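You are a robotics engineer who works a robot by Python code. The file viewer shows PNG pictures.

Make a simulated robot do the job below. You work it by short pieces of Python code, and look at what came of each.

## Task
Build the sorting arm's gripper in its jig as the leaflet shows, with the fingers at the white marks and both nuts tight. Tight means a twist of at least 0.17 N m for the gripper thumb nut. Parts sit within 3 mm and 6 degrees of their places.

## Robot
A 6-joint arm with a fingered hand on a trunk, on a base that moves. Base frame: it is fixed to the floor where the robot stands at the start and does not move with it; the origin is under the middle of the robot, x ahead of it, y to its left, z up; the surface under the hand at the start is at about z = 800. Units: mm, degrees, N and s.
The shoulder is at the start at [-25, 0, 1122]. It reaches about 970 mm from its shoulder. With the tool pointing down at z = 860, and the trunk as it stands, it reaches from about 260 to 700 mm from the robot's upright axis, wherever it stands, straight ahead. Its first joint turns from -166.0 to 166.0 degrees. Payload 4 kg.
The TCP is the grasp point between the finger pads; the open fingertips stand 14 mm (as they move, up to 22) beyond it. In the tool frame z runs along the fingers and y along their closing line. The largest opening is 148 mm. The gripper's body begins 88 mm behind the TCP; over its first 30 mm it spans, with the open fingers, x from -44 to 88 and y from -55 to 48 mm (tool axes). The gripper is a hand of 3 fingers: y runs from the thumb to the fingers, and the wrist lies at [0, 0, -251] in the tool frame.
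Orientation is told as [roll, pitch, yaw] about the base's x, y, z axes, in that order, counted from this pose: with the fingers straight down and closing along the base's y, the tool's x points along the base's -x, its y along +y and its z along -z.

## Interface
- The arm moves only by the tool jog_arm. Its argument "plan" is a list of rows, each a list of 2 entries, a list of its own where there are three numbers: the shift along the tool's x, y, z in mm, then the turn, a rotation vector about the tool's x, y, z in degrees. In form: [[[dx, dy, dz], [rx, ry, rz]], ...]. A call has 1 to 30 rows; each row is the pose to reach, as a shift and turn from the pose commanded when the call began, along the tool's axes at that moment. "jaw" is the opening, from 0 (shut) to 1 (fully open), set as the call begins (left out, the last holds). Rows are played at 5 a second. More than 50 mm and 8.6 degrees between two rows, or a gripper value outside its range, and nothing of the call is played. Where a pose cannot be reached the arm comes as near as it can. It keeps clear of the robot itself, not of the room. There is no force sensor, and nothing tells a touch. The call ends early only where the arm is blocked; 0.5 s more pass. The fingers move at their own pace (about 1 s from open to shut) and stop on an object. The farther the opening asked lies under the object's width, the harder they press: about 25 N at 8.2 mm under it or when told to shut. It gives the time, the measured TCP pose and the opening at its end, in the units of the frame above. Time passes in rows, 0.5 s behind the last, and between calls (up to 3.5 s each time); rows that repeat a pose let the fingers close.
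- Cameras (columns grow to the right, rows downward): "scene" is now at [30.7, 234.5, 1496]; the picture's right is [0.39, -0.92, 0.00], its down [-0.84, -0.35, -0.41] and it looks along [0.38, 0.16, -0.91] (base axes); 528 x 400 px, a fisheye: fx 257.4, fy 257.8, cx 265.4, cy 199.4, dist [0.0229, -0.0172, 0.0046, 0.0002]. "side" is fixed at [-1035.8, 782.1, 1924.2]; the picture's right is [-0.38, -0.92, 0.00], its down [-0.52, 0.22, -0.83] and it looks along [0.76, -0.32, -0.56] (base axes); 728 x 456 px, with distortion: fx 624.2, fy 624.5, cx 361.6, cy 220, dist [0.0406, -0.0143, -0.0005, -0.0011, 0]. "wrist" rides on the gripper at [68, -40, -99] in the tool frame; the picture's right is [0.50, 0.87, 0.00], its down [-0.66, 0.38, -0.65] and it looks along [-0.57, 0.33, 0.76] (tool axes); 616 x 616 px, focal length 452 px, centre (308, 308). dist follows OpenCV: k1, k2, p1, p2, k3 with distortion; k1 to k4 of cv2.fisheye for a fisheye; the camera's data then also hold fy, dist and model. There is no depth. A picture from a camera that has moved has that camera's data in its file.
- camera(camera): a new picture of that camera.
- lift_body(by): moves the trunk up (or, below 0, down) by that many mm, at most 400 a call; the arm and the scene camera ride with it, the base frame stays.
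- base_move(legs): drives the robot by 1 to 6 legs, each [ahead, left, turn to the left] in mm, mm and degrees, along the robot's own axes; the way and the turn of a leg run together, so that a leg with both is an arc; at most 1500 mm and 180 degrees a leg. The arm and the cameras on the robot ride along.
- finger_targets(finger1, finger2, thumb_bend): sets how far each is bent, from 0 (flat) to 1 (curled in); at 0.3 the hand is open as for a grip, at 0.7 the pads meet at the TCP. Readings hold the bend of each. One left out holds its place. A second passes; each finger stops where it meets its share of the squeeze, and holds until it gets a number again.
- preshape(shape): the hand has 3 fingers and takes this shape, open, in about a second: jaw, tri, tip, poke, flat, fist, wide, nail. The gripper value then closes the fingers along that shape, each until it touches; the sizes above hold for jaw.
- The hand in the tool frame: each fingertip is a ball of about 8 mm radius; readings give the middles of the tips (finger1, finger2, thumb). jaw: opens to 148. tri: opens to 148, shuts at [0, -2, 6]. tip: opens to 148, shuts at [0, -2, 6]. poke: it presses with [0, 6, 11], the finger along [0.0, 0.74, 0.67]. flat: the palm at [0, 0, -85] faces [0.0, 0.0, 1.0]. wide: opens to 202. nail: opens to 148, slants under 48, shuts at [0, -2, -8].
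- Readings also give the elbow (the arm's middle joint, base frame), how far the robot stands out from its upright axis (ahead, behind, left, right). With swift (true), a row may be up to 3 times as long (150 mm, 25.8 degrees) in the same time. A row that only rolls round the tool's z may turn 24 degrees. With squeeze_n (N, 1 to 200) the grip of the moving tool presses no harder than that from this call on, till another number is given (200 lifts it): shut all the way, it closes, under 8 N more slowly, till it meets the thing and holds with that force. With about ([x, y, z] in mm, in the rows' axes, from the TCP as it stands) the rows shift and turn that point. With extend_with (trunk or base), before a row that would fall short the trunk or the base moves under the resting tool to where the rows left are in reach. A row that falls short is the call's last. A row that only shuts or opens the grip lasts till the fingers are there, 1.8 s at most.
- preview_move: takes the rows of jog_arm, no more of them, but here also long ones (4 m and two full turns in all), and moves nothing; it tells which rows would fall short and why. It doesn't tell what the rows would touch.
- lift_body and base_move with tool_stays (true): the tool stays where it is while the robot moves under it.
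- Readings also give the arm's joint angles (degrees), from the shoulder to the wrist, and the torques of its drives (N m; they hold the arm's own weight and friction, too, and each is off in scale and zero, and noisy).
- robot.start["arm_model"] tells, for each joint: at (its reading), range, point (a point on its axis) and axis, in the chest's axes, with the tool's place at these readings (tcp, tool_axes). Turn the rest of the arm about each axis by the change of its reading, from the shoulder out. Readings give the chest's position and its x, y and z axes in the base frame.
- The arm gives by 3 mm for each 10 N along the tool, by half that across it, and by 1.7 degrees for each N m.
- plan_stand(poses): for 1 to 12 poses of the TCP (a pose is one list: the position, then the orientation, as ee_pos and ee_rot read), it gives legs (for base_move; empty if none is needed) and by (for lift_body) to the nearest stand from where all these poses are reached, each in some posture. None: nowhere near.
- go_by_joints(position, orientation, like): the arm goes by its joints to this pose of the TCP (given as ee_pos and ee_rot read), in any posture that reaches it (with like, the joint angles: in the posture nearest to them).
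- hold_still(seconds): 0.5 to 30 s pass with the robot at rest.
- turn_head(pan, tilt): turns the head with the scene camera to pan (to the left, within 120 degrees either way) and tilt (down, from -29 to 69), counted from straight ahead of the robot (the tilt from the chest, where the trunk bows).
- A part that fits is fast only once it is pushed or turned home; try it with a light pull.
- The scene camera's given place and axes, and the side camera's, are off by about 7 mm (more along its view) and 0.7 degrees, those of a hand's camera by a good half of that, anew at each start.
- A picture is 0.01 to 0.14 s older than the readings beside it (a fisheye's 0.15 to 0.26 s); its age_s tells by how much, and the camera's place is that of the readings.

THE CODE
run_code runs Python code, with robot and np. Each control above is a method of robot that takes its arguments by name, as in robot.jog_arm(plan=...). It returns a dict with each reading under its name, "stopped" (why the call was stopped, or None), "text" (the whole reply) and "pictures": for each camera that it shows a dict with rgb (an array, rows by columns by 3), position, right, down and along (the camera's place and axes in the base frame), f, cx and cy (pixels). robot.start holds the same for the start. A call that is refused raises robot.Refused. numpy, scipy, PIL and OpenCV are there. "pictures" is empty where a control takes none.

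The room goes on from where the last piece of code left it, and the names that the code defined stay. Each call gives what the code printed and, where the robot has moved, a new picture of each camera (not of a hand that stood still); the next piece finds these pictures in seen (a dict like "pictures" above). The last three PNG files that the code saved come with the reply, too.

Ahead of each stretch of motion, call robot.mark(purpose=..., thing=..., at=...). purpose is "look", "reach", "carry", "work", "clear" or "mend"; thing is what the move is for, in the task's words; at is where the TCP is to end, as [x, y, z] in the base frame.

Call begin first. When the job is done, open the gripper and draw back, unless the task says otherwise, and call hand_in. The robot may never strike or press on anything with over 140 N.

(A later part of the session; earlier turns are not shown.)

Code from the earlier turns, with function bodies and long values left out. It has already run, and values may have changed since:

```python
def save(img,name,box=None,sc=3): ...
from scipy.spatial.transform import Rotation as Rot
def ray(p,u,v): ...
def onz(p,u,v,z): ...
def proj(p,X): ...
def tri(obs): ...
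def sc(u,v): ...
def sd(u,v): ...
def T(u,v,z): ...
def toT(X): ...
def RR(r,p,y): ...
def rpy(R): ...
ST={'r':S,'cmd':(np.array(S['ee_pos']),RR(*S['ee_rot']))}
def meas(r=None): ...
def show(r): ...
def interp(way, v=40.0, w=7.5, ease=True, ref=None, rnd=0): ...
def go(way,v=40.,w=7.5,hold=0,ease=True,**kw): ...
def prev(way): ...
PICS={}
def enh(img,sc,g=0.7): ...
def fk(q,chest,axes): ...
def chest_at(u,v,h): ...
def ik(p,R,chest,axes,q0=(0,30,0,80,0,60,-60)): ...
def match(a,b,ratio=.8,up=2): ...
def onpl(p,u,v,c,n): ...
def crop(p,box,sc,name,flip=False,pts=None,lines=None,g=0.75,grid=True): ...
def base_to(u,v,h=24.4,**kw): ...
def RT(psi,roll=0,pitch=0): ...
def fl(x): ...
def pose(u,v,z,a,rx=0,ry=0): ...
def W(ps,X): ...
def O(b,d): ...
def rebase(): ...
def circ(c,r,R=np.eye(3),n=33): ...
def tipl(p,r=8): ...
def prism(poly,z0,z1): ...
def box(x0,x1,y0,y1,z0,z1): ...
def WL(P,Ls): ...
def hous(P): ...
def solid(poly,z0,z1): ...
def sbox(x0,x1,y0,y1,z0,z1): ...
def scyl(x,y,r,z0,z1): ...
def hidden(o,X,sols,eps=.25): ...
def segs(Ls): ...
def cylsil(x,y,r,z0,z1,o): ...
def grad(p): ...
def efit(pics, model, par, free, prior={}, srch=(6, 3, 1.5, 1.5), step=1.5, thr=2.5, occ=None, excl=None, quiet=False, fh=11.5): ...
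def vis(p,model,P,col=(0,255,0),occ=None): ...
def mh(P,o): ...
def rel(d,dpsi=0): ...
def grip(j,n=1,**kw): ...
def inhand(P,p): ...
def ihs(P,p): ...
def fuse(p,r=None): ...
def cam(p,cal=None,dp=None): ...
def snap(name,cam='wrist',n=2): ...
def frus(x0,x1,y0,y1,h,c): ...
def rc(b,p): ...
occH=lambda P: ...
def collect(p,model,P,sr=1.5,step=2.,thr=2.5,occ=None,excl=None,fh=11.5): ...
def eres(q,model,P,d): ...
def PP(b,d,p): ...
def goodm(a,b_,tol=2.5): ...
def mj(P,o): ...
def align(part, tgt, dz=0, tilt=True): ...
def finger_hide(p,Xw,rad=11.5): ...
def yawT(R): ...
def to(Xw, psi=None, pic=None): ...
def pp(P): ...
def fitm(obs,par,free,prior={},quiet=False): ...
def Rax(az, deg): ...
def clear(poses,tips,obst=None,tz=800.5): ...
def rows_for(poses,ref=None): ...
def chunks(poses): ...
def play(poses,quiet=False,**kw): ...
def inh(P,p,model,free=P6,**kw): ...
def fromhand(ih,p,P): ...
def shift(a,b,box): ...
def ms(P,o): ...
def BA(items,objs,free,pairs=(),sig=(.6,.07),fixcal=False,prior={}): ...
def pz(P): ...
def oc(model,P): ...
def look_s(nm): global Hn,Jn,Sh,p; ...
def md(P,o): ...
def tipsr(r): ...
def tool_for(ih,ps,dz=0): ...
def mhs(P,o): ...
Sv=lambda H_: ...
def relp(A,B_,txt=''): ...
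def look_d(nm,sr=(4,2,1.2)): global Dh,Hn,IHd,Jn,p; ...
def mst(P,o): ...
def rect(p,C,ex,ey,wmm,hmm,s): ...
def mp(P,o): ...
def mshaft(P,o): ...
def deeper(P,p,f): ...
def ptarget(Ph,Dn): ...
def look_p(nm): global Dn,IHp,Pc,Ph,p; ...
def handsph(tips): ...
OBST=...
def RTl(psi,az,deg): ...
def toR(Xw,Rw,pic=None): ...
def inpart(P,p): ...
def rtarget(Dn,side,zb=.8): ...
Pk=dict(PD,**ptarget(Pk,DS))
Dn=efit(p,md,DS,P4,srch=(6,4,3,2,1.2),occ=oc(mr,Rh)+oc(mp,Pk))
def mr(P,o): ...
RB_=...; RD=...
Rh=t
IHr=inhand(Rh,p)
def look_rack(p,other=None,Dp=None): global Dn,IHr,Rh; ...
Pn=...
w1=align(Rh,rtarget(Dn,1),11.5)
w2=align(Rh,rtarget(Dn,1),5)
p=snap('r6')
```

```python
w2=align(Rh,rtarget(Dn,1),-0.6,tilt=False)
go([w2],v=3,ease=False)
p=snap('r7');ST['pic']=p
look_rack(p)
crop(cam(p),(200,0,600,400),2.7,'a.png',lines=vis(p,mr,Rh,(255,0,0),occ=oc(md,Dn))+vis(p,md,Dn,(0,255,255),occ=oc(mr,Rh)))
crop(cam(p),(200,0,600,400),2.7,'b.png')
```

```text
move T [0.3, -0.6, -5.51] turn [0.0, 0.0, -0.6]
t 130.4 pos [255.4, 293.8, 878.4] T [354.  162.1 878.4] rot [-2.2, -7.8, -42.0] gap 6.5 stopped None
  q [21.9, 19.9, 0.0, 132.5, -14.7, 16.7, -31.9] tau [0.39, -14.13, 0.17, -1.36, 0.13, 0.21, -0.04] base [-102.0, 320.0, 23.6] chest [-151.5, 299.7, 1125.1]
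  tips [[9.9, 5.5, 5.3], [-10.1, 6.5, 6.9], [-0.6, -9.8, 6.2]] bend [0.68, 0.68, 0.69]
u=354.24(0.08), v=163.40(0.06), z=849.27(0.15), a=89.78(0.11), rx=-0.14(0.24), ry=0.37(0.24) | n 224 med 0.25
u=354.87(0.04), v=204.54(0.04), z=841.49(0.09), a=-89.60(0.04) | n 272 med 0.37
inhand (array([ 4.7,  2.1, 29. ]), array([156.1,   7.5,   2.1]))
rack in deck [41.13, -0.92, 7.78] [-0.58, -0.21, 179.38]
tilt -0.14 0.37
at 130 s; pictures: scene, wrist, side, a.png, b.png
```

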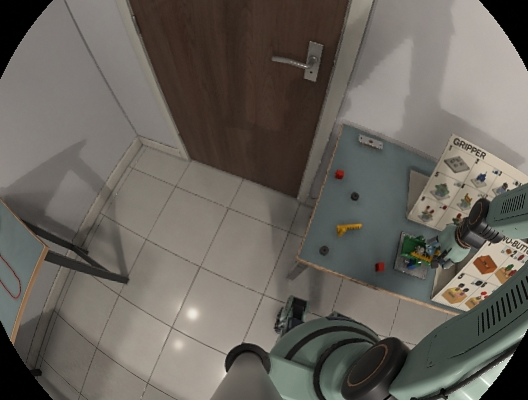

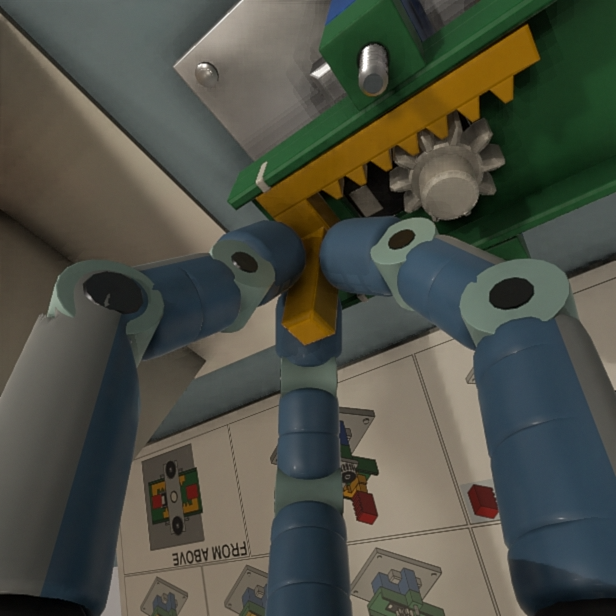

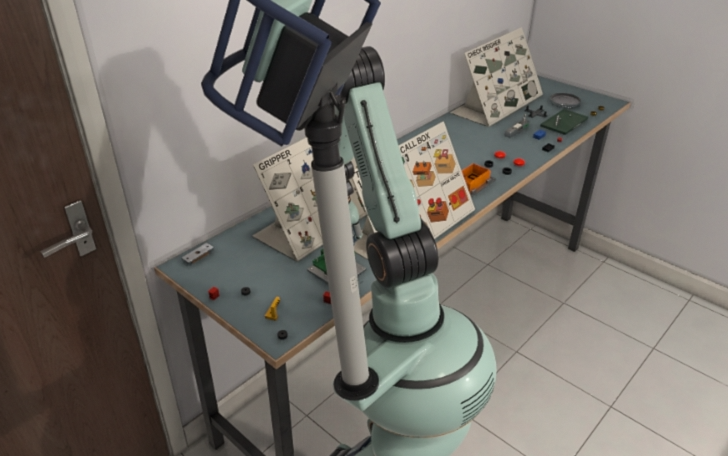

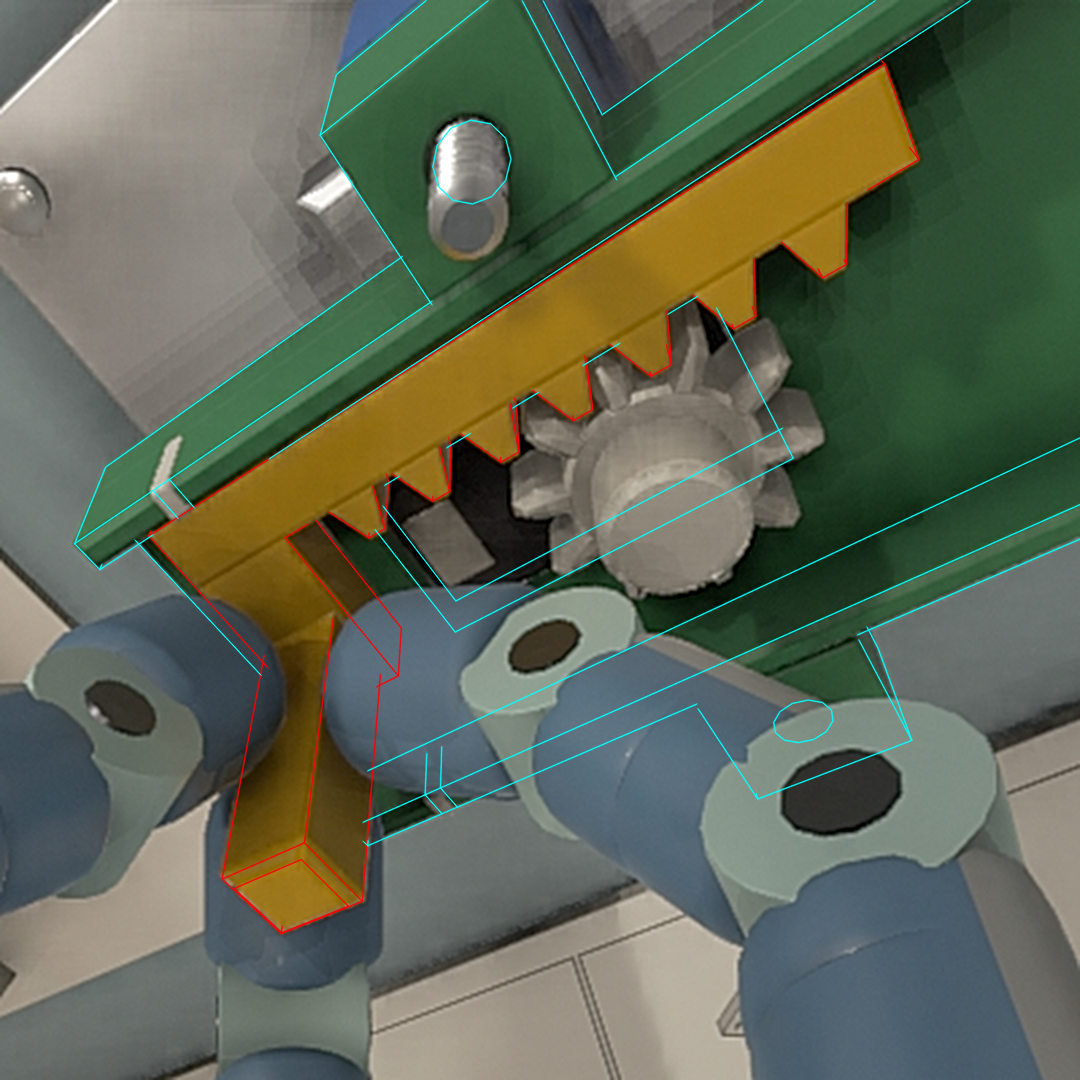

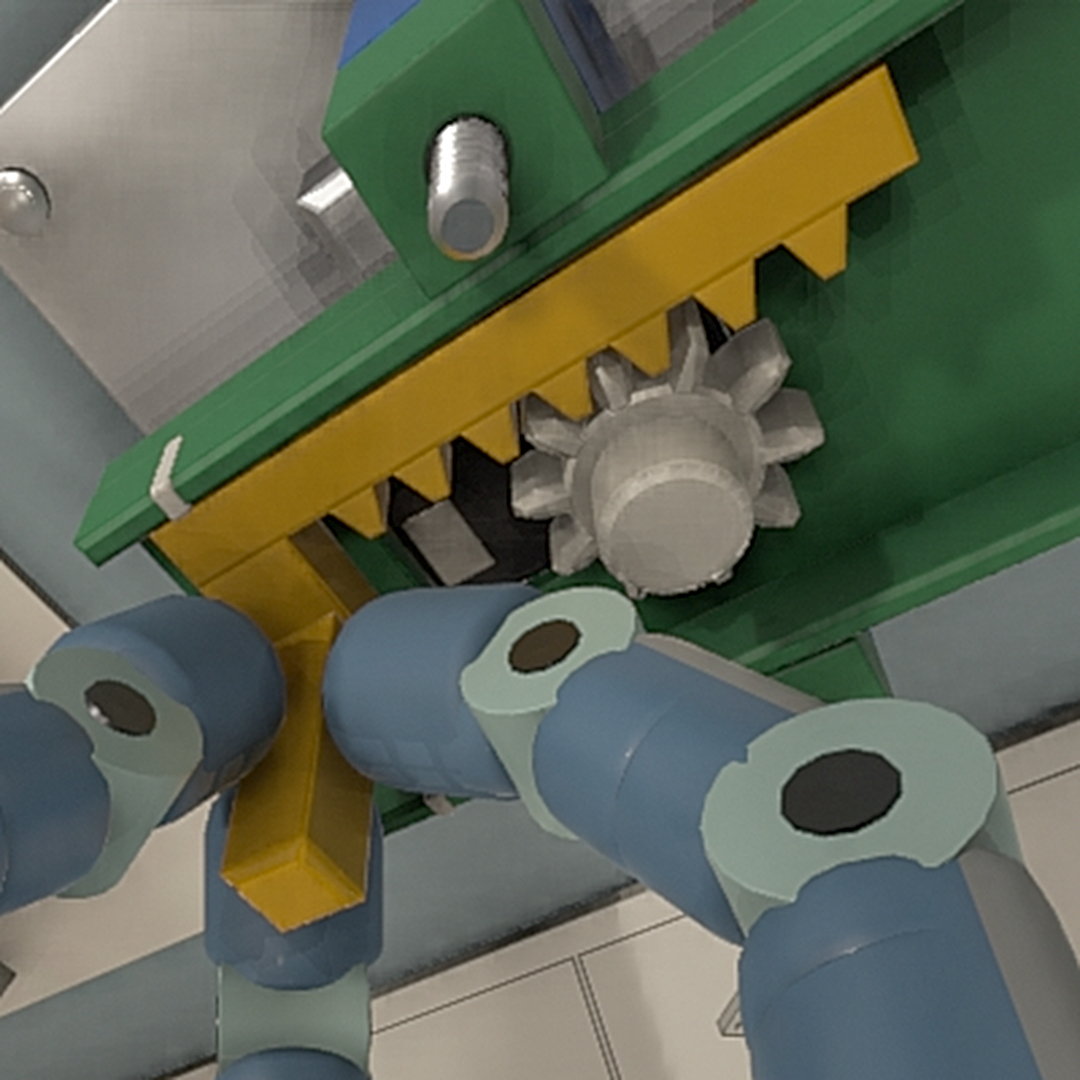

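```python
HELD=None
e=toT(meas()[0])
robot.mark(purpose='clear',thing='gripper rack finger',at=T(e[0],e[1]+3,e[2]+42).tolist())
r=play([ST['cmd']]*2+interp([rel((0,0,26)),rel((0,3,42))],v=14),jaw=0.19)
p=snap('r8');ST['pic']=p
RA=efit([p],mr,Rh,['u','v','z','a','rx','ry'],srch=(4,2,1.5,1.5),occ=oc(md,Dn))
Dn=efit([p],md,Dn,['u','v','z','a'],srch=(5,3,1.5,1.5),occ=oc(mr,RA)+oc(mp,Pk))
Pn=efit([p],mp,dict(Pk,u=Dn['u']-.3,v=Dn['v']+.2),['u','v','z','a'],srch=(4,2,1.5,1.5),occ=oc(mr,RA),prior={'z':(Dn['z']+7.1,.3)})
relp(Dn,RA,'rackA in deck');relp(Dn,Pn,'pinion in deck');print('phase',(Pn['a']-Dn['a']-90+18)%36-18)
crop(cam(p),(200,0,600,400),2.7,'a.png',lines=vis(p,mr,RA,(255,0,0),occ=oc(md,Dn))+vis(p,md,Dn,(0,255,255),occ=oc(mr,RA))+vis(p,mp,Pn,(255,0,255),occ=oc(mr,RA)))
crop(cam(p),(200,0,600,400),2.7,'b.png')
```

```text
t 132.9 pos [254.1, 295.9, 921.4] T [353.6 164.5 921.4] rot [-2.1, -8.0, -42.0] gap 29.4 stopped None
  q [22.1, 13.2, 0.0, 132.2, -10.5, 23.4, -36.5] tau [-0.22, -12.91, 0.46, -2.38, 0.09, 0.21, 0.03] base [-102.0, 320.0, 23.6] chest [-151.6, 299.6, 1125.0]
  tips [[19.3, 11.3, 4.6], [-19.5, 10.8, 6.3], [0.4, -21.6, 5.7]] bend [0.63, 0.62, 0.62]
u=353.34(0.10), v=163.55(0.06), z=848.96(0.20), a=88.95(0.10), rx=-0.06(0.21), ry=-0.44(0.16) | n 269 med 0.29
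u=354.51(0.04), v=204.72(0.03), z=841.14(0.09), a=-90.90(0.04) | n 381 med 0.29
u=354.39(0.15), v=205.00(0.05), z=848.95(0.36), a=143.47(0.17) | n 201 med 0.29
rackA in deck [41.18, -0.53, 7.82] [0.7, -0.09, 179.84]
pinion in deck [-0.28, -0.13, 7.81] [-0.0, -0.0, -125.63]
phase 0.3701916020735041
at 133 s; pictures: scene, wrist, side, a.png, b.png
```

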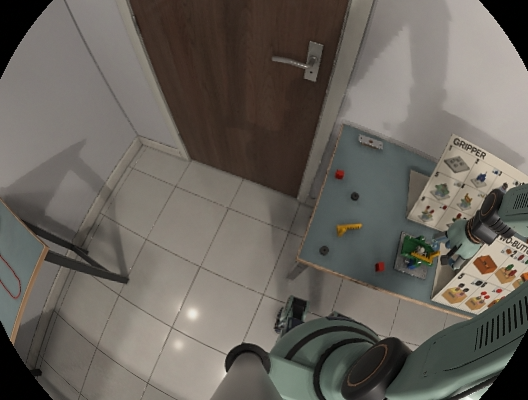

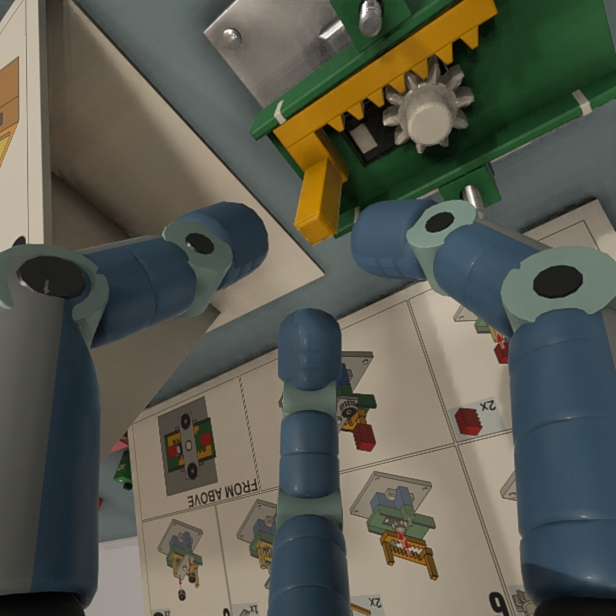

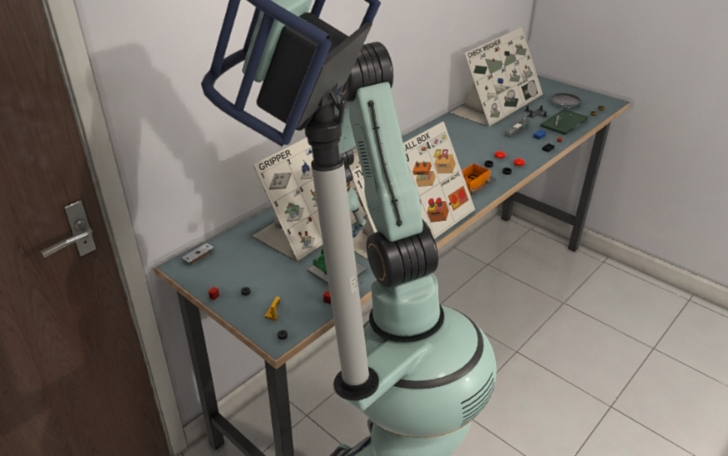

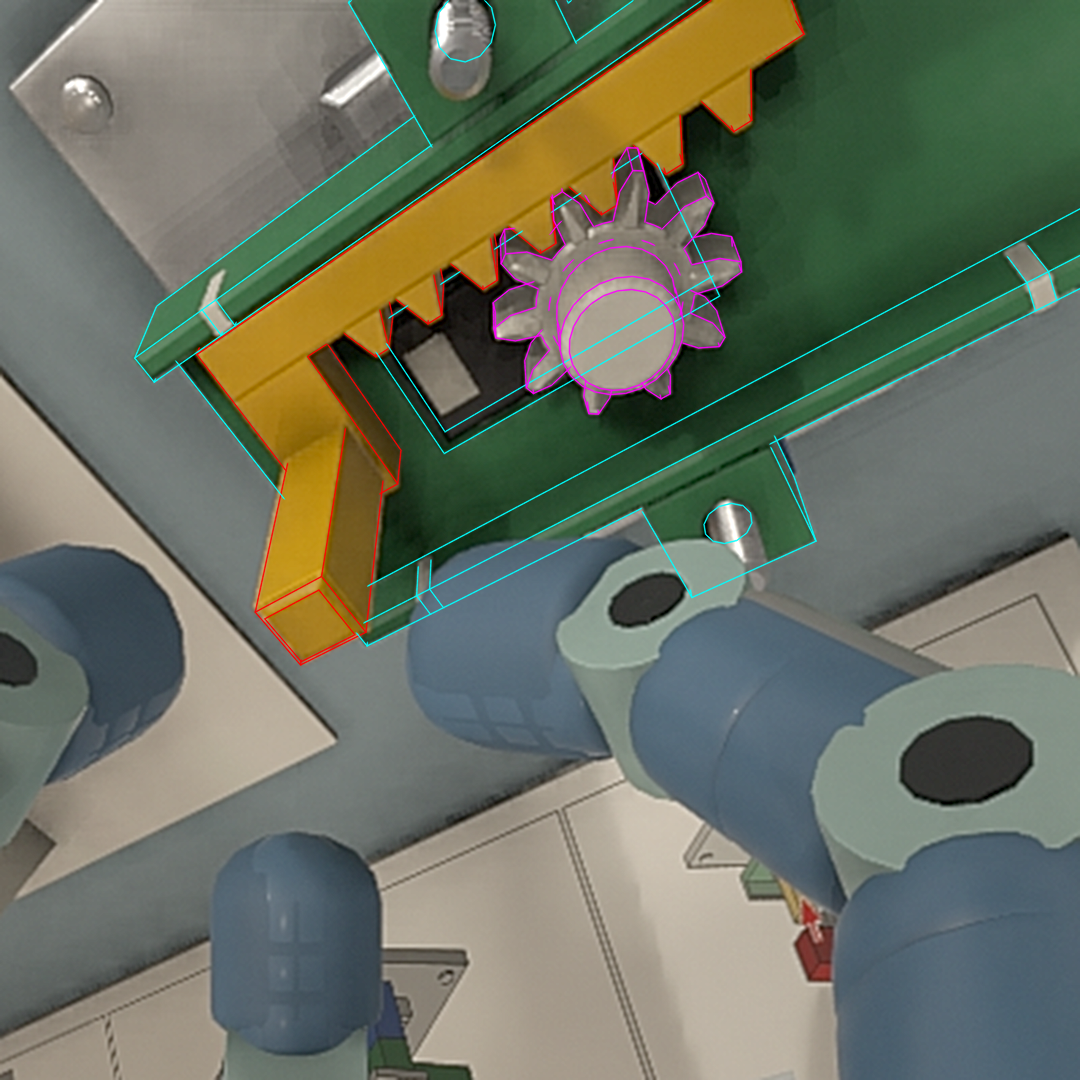

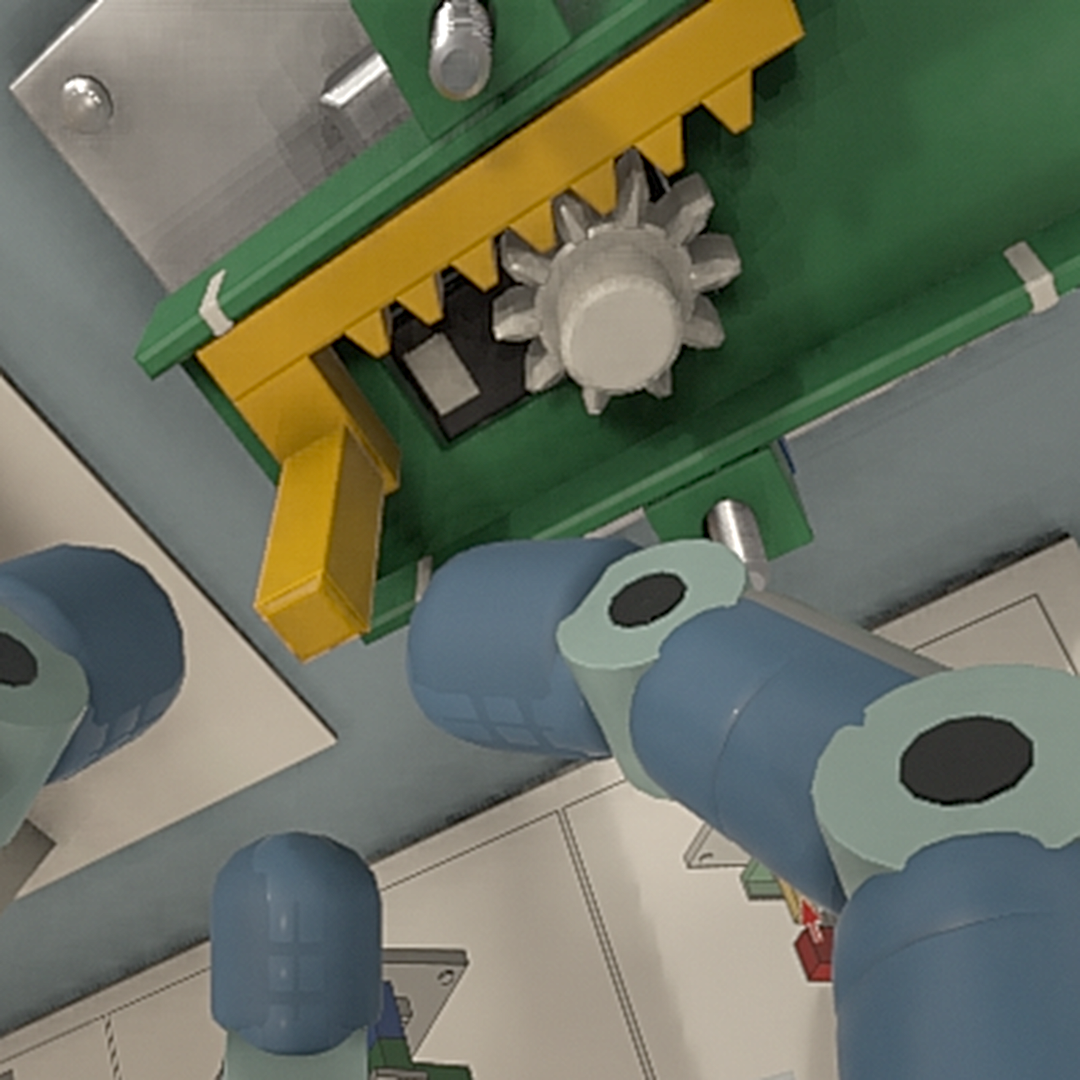

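```python
OBST['postA']=(353.5,163.5,7,895)
psiB=RB_['a']-150
def turnway(pts,R_from,psi0,psi1,lean0=None):
    # pts: list of (u,v,z,frac); yaw runs from psi0 to psi1, the lean of R_from fades out
    L0=Rot.from_matrix(R_from@RT(psi0).T).as_rotvec();out=[]
    for u,v,z,f in pts: out.append((T(u,v,z),Rot.from_rotvec(L0*(1-f)).as_matrix()@RT(psi0+(psi1-psi0)*f)))
    return out
print(toT(ST['cmd'][0]),yawT(ST['cmd'][1]) if callable(yawT) else None)
way=turnway([(353,195,930,.1),(348,280,935,.38),(340,380,925,.68),(335,430,900,.88),(RB_['u'],RB_['v'],872,1)],ST['cmd'][1],-66.4,psiB)
ps=interp(way,v=40,w=7.8);print(len(ps))
clear(ps,tipsr(27))
rr=robot.preview_move(plan=rows_for(ps[:30]));print(rr['text'][:600])
```

```text
[351.2 162.5 920.5] -66.81083861576914
20
{'table': (55.5, 19), 'rackB': (16.4, 19), 'studF': (43.5, 0), 'studN': (43.4, 2), 'nutB': (49.9, 19), 'postA': (18.8, 0), 'leafC': (34.5, 0)}
every row is in reach
fingertips at the last pose, as now bent (base frame): [[141.0, 529.0, 867.0], [104.0, 535.0, 866.0], [128.0, 565.0, 866.0]]
at 133 s; pictures: scene, wrist, side
```

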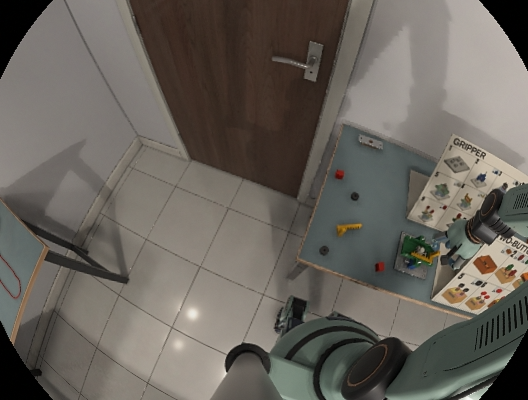

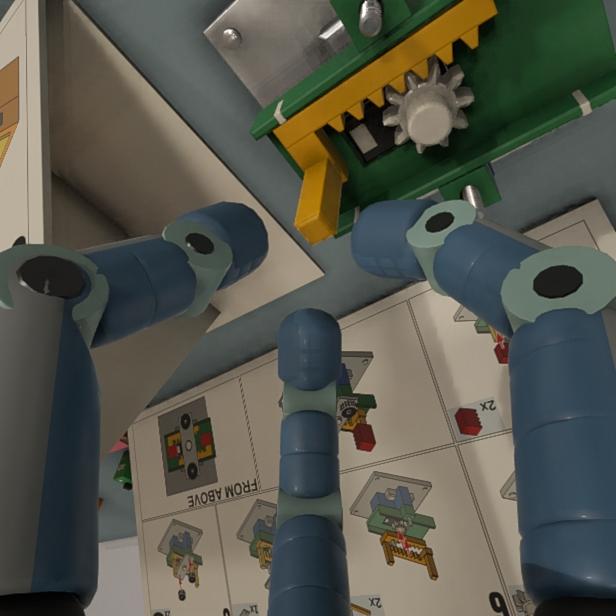

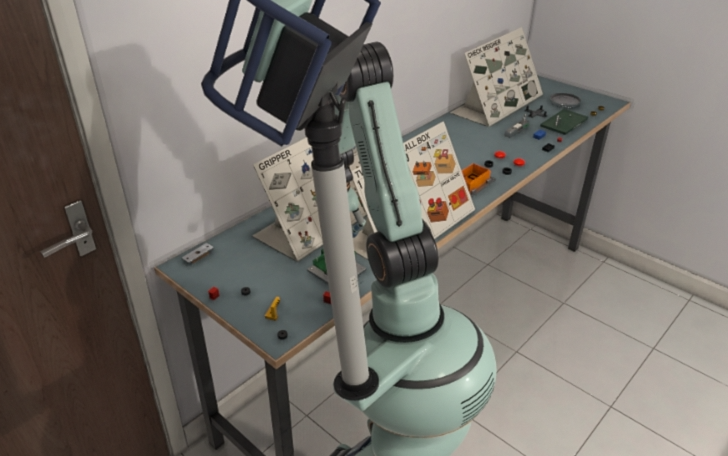

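```python
robot.mark(purpose='reach',thing='gripper rack finger',at=T(RB_['u'],RB_['v'],831).tolist())
r=play(ps,jaw=0.26)
p=snap('s1');ST['pic']=p
RB=efit([p],mr,dict(RD,**RB_,rx=0,ry=0),['u','v','z','a'],srch=(8,4,2,1.5))
crop(cam(p),(200,0,600,400),2.7,'a.png',lines=vis(p,mr,RB,(255,0,0)))
```

```text
t 137.3 pos [126.3, 542.9, 871.5] T [339.3 442.2 871.5] rot [-0.1, 0.2, 170.7] gap 38.2 stopped None
  q [-19.4, 19.0, 0.0, 136.1, -9.0, 17.6, 150.8] tau [-0.82, -13.66, 0.34, -1.3, 0.06, 0.15, 0.01] base [-102.0, 320.0, 23.6] chest [-151.6, 299.7, 1125.0]
  tips [[23.3, 14.7, 5.7], [-23.6, 14.9, 6.2], [0.1, -27.2, 5.2]] bend [0.59, 0.6, 0.59]
u=334.04(0.05), v=441.45(0.02), z=800.38(0.12), a=-63.69(0.05) | n 362 med 0.20
at 137 s; pictures: scene, wrist, side, a.png
```

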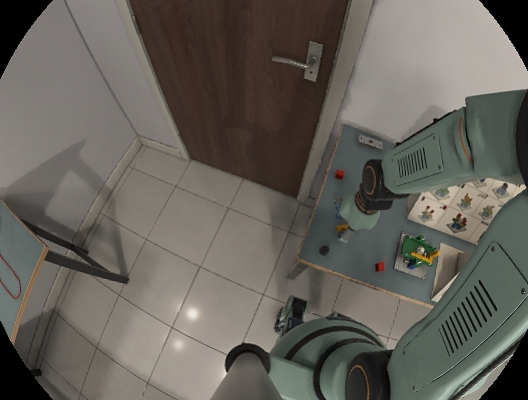

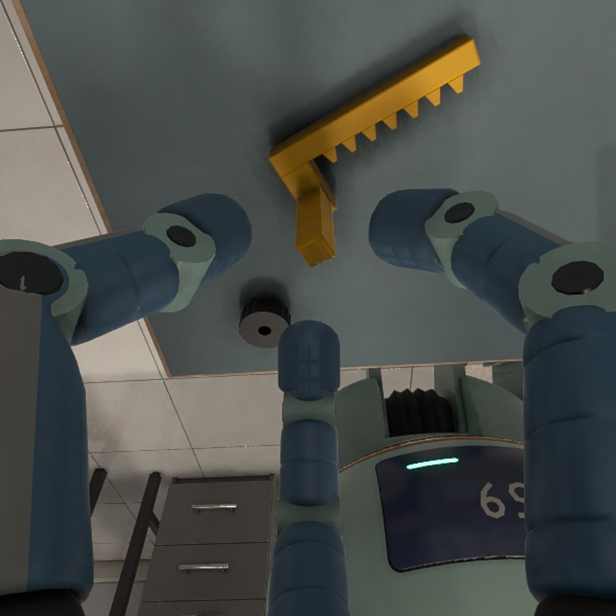

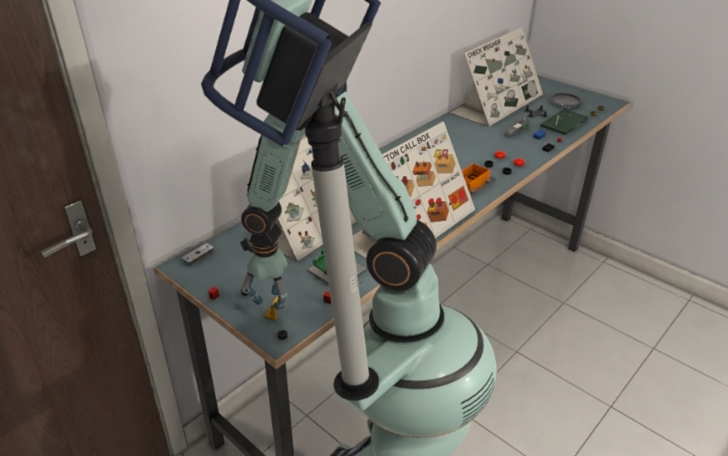

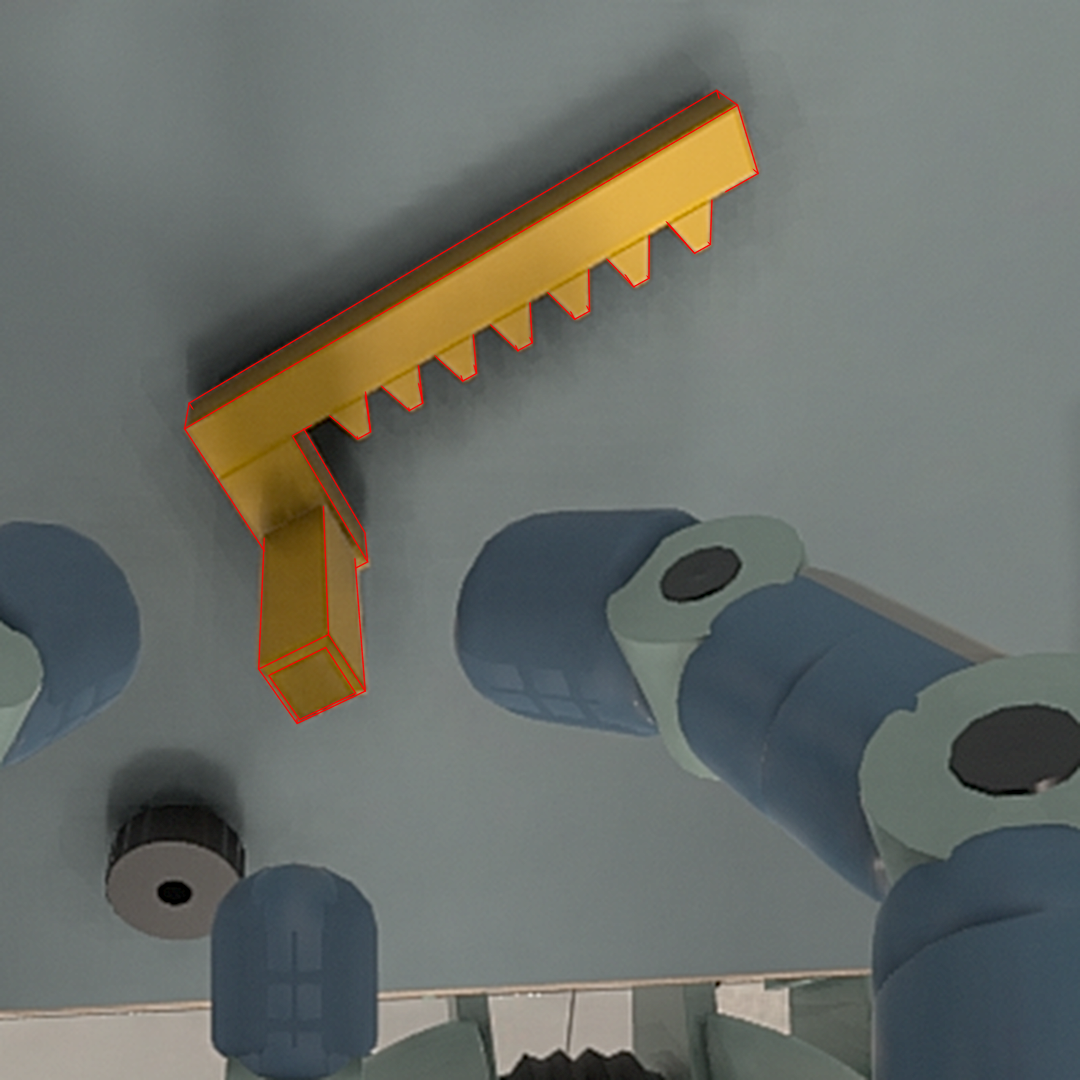

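```python
psiB=RB['a']-150
w1=to(T(RB['u'],RB['v'],858),psiB);w2=to(T(RB['u'],RB['v'],831),psiB)
go([w1,w2],v=14)
p=snap('s2');ST['pic']=p
RB2=efit([p],mr,RB,['u','v','z','a'],srch=(6,3,1.5,1.5))
print('tips centre in rack',inpart(RB2,p),ihs(RB2,p))
crop(cam(p),(200,0,600,400),2.7,'a.png',lines=vis(p,mr,RB2,(255,0,0)))
```

```text
t 138.6 pos [122.8, 537.1, 830.7] T [333.7 438.4 830.7] rot [-0.1, 0.1, 170.7] gap 38.2 stopped None
  q [-18.9, 25.8, 0.0, 136.8, -14.7, 10.2, 156.3] tau [-1.41, -14.63, 0.29, -0.4, 0.03, 0.12, 0.06] base [-102.0, 320.0, 23.6] chest [-151.6, 299.7, 1125.1]
  tips [[23.3, 14.7, 5.7], [-23.6, 14.9, 6.2], [0.1, -27.2, 5.2]] bend [0.59, 0.6, 0.59]
u=334.67(0.04), v=440.63(0.02), z=801.45(0.07), a=-63.64(0.04) | n 349 med 0.35
tips centre in rack [ 0.1 -1.2 23.2] (array([ 0.5, -1.1, 28.7]), array([150.1,  -0.1,   0.1]))
at 139 s; pictures: scene, wrist, side, a.png
```

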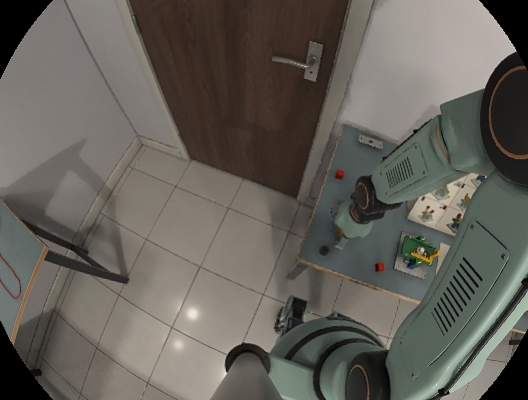

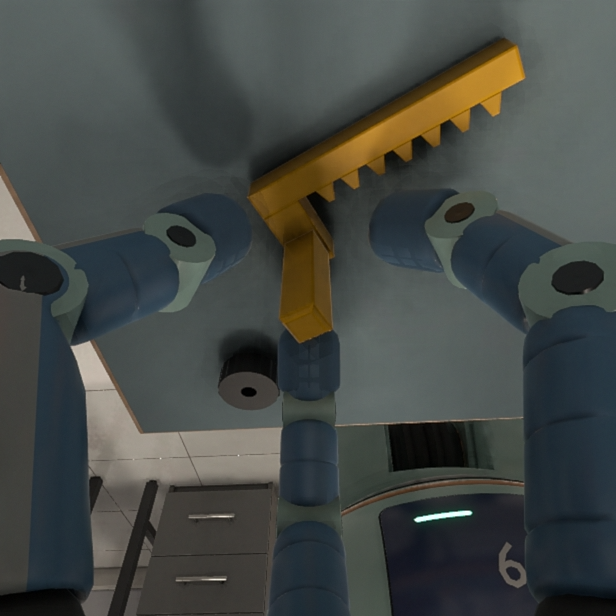

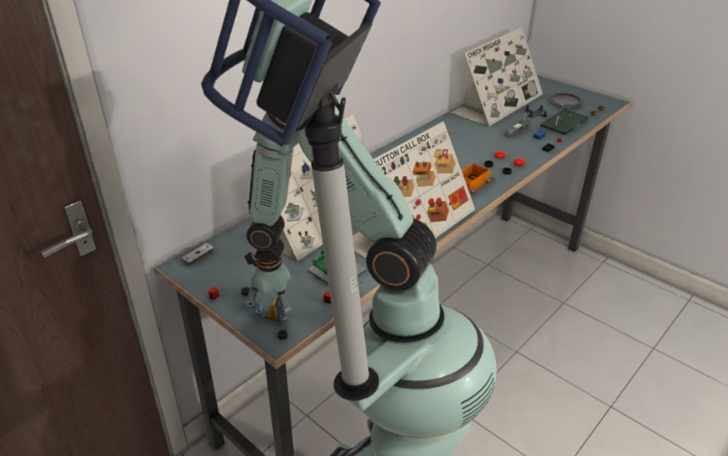

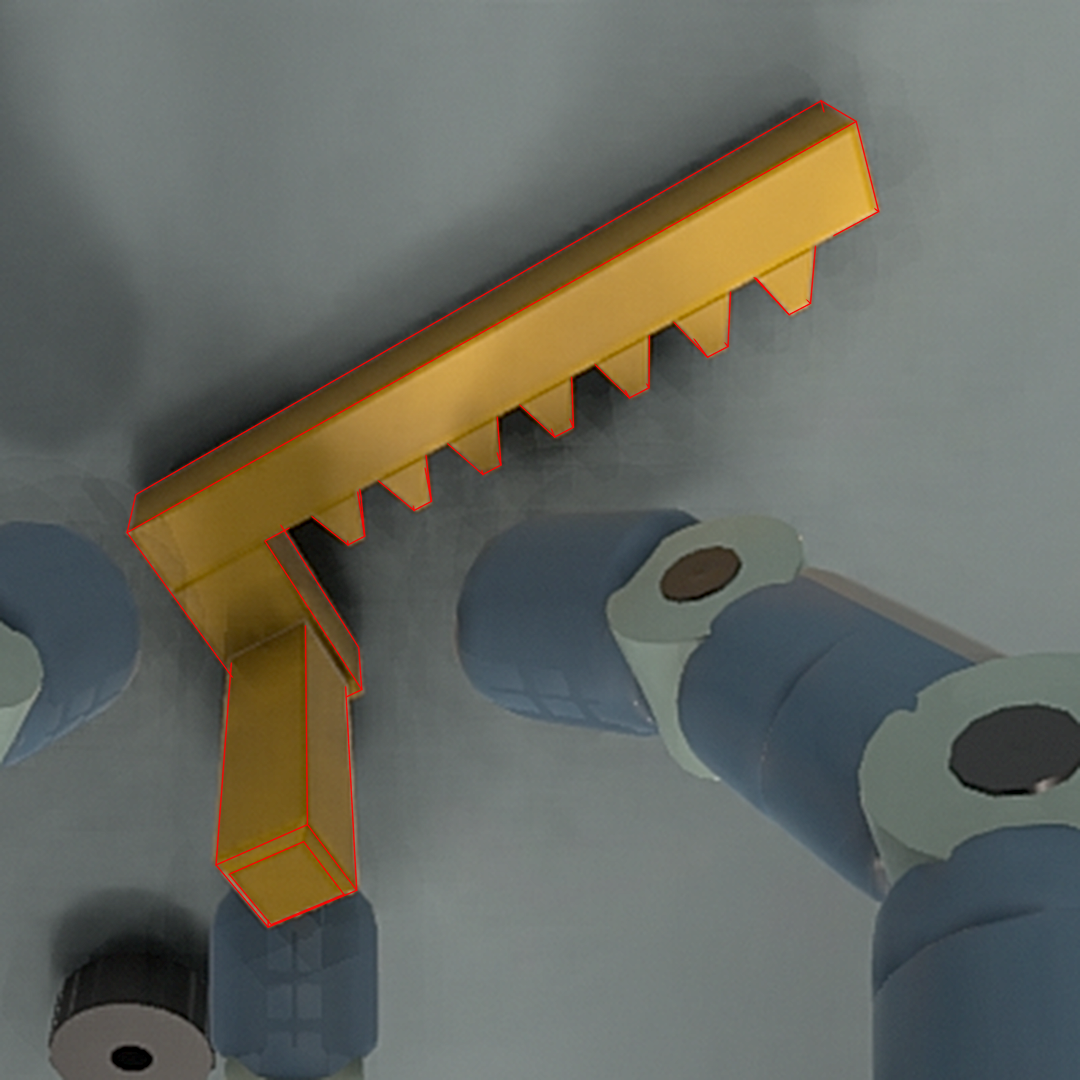

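```python
d=pp(RB2)[1]@np.array([0,1.0,1.0])
w=(ST['cmd'][0]+d,ST['cmd'][1])
r=play([w]*4,jaw=0,squeeze_n=12)
p=snap('s3');ST['pic']=p
Rh=efit([p],mr,RB2,['u','v','z','a','rx','ry'],srch=(6,3,1.5,1.5))
IHr=inhand(Rh,p);print('tips centre in rack',inpart(Rh,p),ihs(Rh,p))
crop(cam(p),(200,0,600,400),2.7,'a.png',lines=vis(p,mr,Rh,(255,0,0)))
```

```text
t 139.9 pos [122.4, 538.2, 831.1] T [333.8 439.6 831.1] rot [-0.1, 0.1, 170.7] gap 5.5 stopped None
  q [-19.0, 25.6, 0.0, 136.7, -14.3, 10.5, 156.0] tau [-1.39, -13.94, 0.4, -0.47, 0.0, 0.12, 0.09] base [-102.0, 320.0, 23.6] chest [-151.6, 299.7, 1125.1]
  tips [[10.1, 6.4, 6.9], [-10.5, 6.0, 5.9], [-0.1, -12.5, 7.2]] bend [0.68, 0.67, 0.68]
u=334.37(0.05), v=440.55(0.07), z=800.77(0.25), a=-63.62(0.10), rx=0.33(0.23), ry=0.16(0.20) | n 281 med 0.39
tips centre in rack [-0.6  0.1 25. ] (array([ 0.4,  0.2, 30.5]), array([150.1,  -0.1,  -0.3]))
at 140 s; pictures: scene, wrist, side, a.png
```

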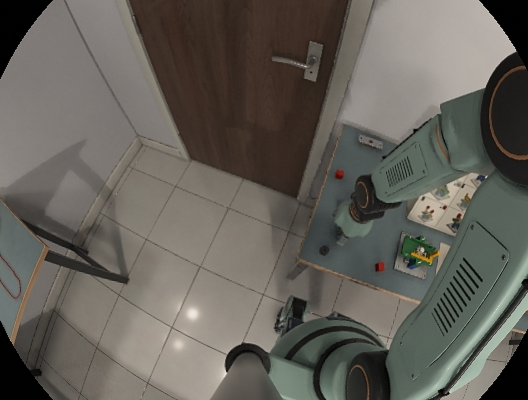

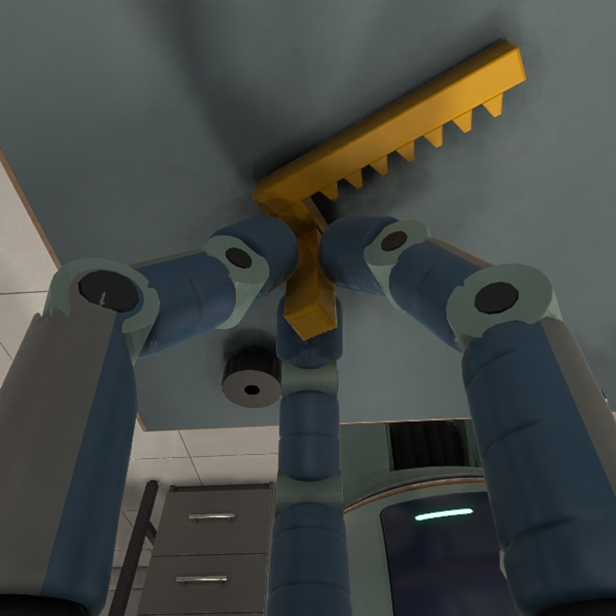

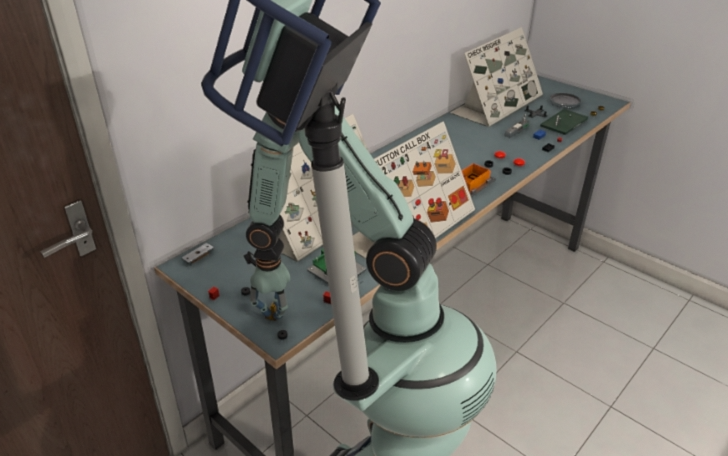

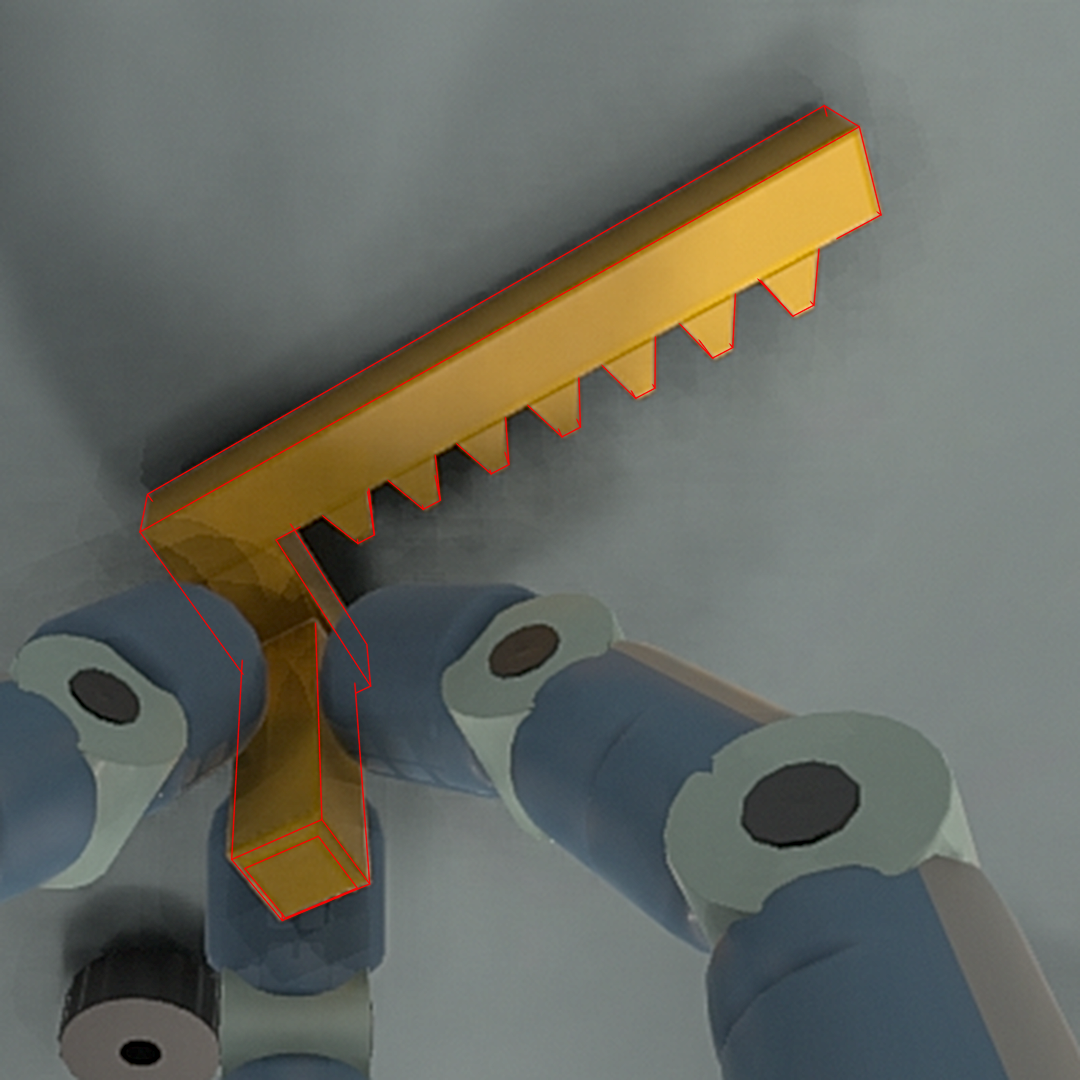

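```python
tg=rtarget(Dn,-1)
pe,Re=tool_for(IHr,pp(tg),30)
te=toT(pe);print(te,yawT(Re))
e=toT(ST['cmd'][0]);ps0=yawT(ST['cmd'][1]);ps0=ps0-360 if ps0>0 else ps0;ps1=yawT(Re);ps1=ps1-360 if ps1>0 else ps1
way=[(T(e[0],e[1],845),ST['cmd'][1],10),(T(e[0]+2,e[1]-15,890),RT(ps0+(ps1-ps0)*.15),25),(T(345,370,922),RT(ps0+(ps1-ps0)*.55),36),(T(351,290,922),RT(ps1),36),(T(te[0]-1,te[1]+6,te[2]+4),RT(ps1),25),(T(te[0]-1,te[1],te[2]),RT(ps1),10)]
ps=interp(way);print(len(ps))
bar=np.array([[x,19,5] for x in range(0,71,7)]+[[0,0,5]]);HELD=np.c_[bar@IHr[1].T+IHr[0],np.full(len(bar),7)]
ob={k:v for k,v in OBST.items() if k!='rackB'};OBST=ob
clear(ps[3:],tipsr(13))
robot.mark(purpose='carry',thing='gripper rack finger',at=(pe-[0,0,30]).tolist())
r=play(ps)
p=snap('s4');ST['pic']=p
Rh=efit([p],mr,fromhand(IHr,p,Rh),['u','v','z','a','rx','ry'],srch=(6,3,1.5,1.5));IHr=inhand(Rh,p);print(ihs(Rh,p))
Dn=efit([p],md,Dn,['u','v','z','a'],srch=(6,3,1.5,1.5),occ=oc(mr,Rh)+oc(mp,Pk)+oc(mr,RA))
relp(Dn,Rh,'rack in deck');print('tilt',round(Rh['rx'],2),round(Rh['ry'],2))
crop(cam(p),(200,0,600,400),2.7,'a.png',lines=vis(p,mr,Rh,(255,0,0))+vis(p,md,Dn,(0,255,255),occ=oc(mr,Rh)+oc(mr,RA)))
```

```text
[355.2 247.5 908.8] -241.01147289705804
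11
{'table': (59.7, 0), 'studF': (13.2, 7), 'studN': (43.9, 7), 'postA': (8.8, 7)}
t 142.4 pos [220.1, 373.4, 908.6] T [354.7 249.1 908.6] rot [0.1, 0.1, 143.5] gap 7.9 stopped None
  q [13.7, 13.8, 0.0, 133.8, 4.0, 24.9, 133.1] tau [-0.8, -13.29, 0.29, -1.89, 0.07, 0.09, 0.0] base [-102.0, 320.0, 23.6] chest [-151.6, 299.7, 1125.0]
  tips [[7.8, 5.2, 4.7], [-10.5, 6.0, 5.9], [0.2, -12.2, 6.1]] bend [0.7, 0.68, 0.67]
u=356.06(0.05), v=249.49(0.04), z=878.92(0.19), a=-91.46(0.08), rx=0.23(0.19), ry=-1.50(0.18) | n 269 med 0.20
(array([-0.1, -0.4, 29.1]), array([149.5,   1.3,   0.4]))
u=354.03(0.04), v=203.70(0.03), z=841.11(0.11), a=-90.85(0.04) | n 325 med 0.30
rack in deck [-45.81, 1.36, 37.81] [0.22, -1.5, -0.62]
tilt 0.23 -1.5
at 142 s; pictures: scene, wrist, side, a.png
```

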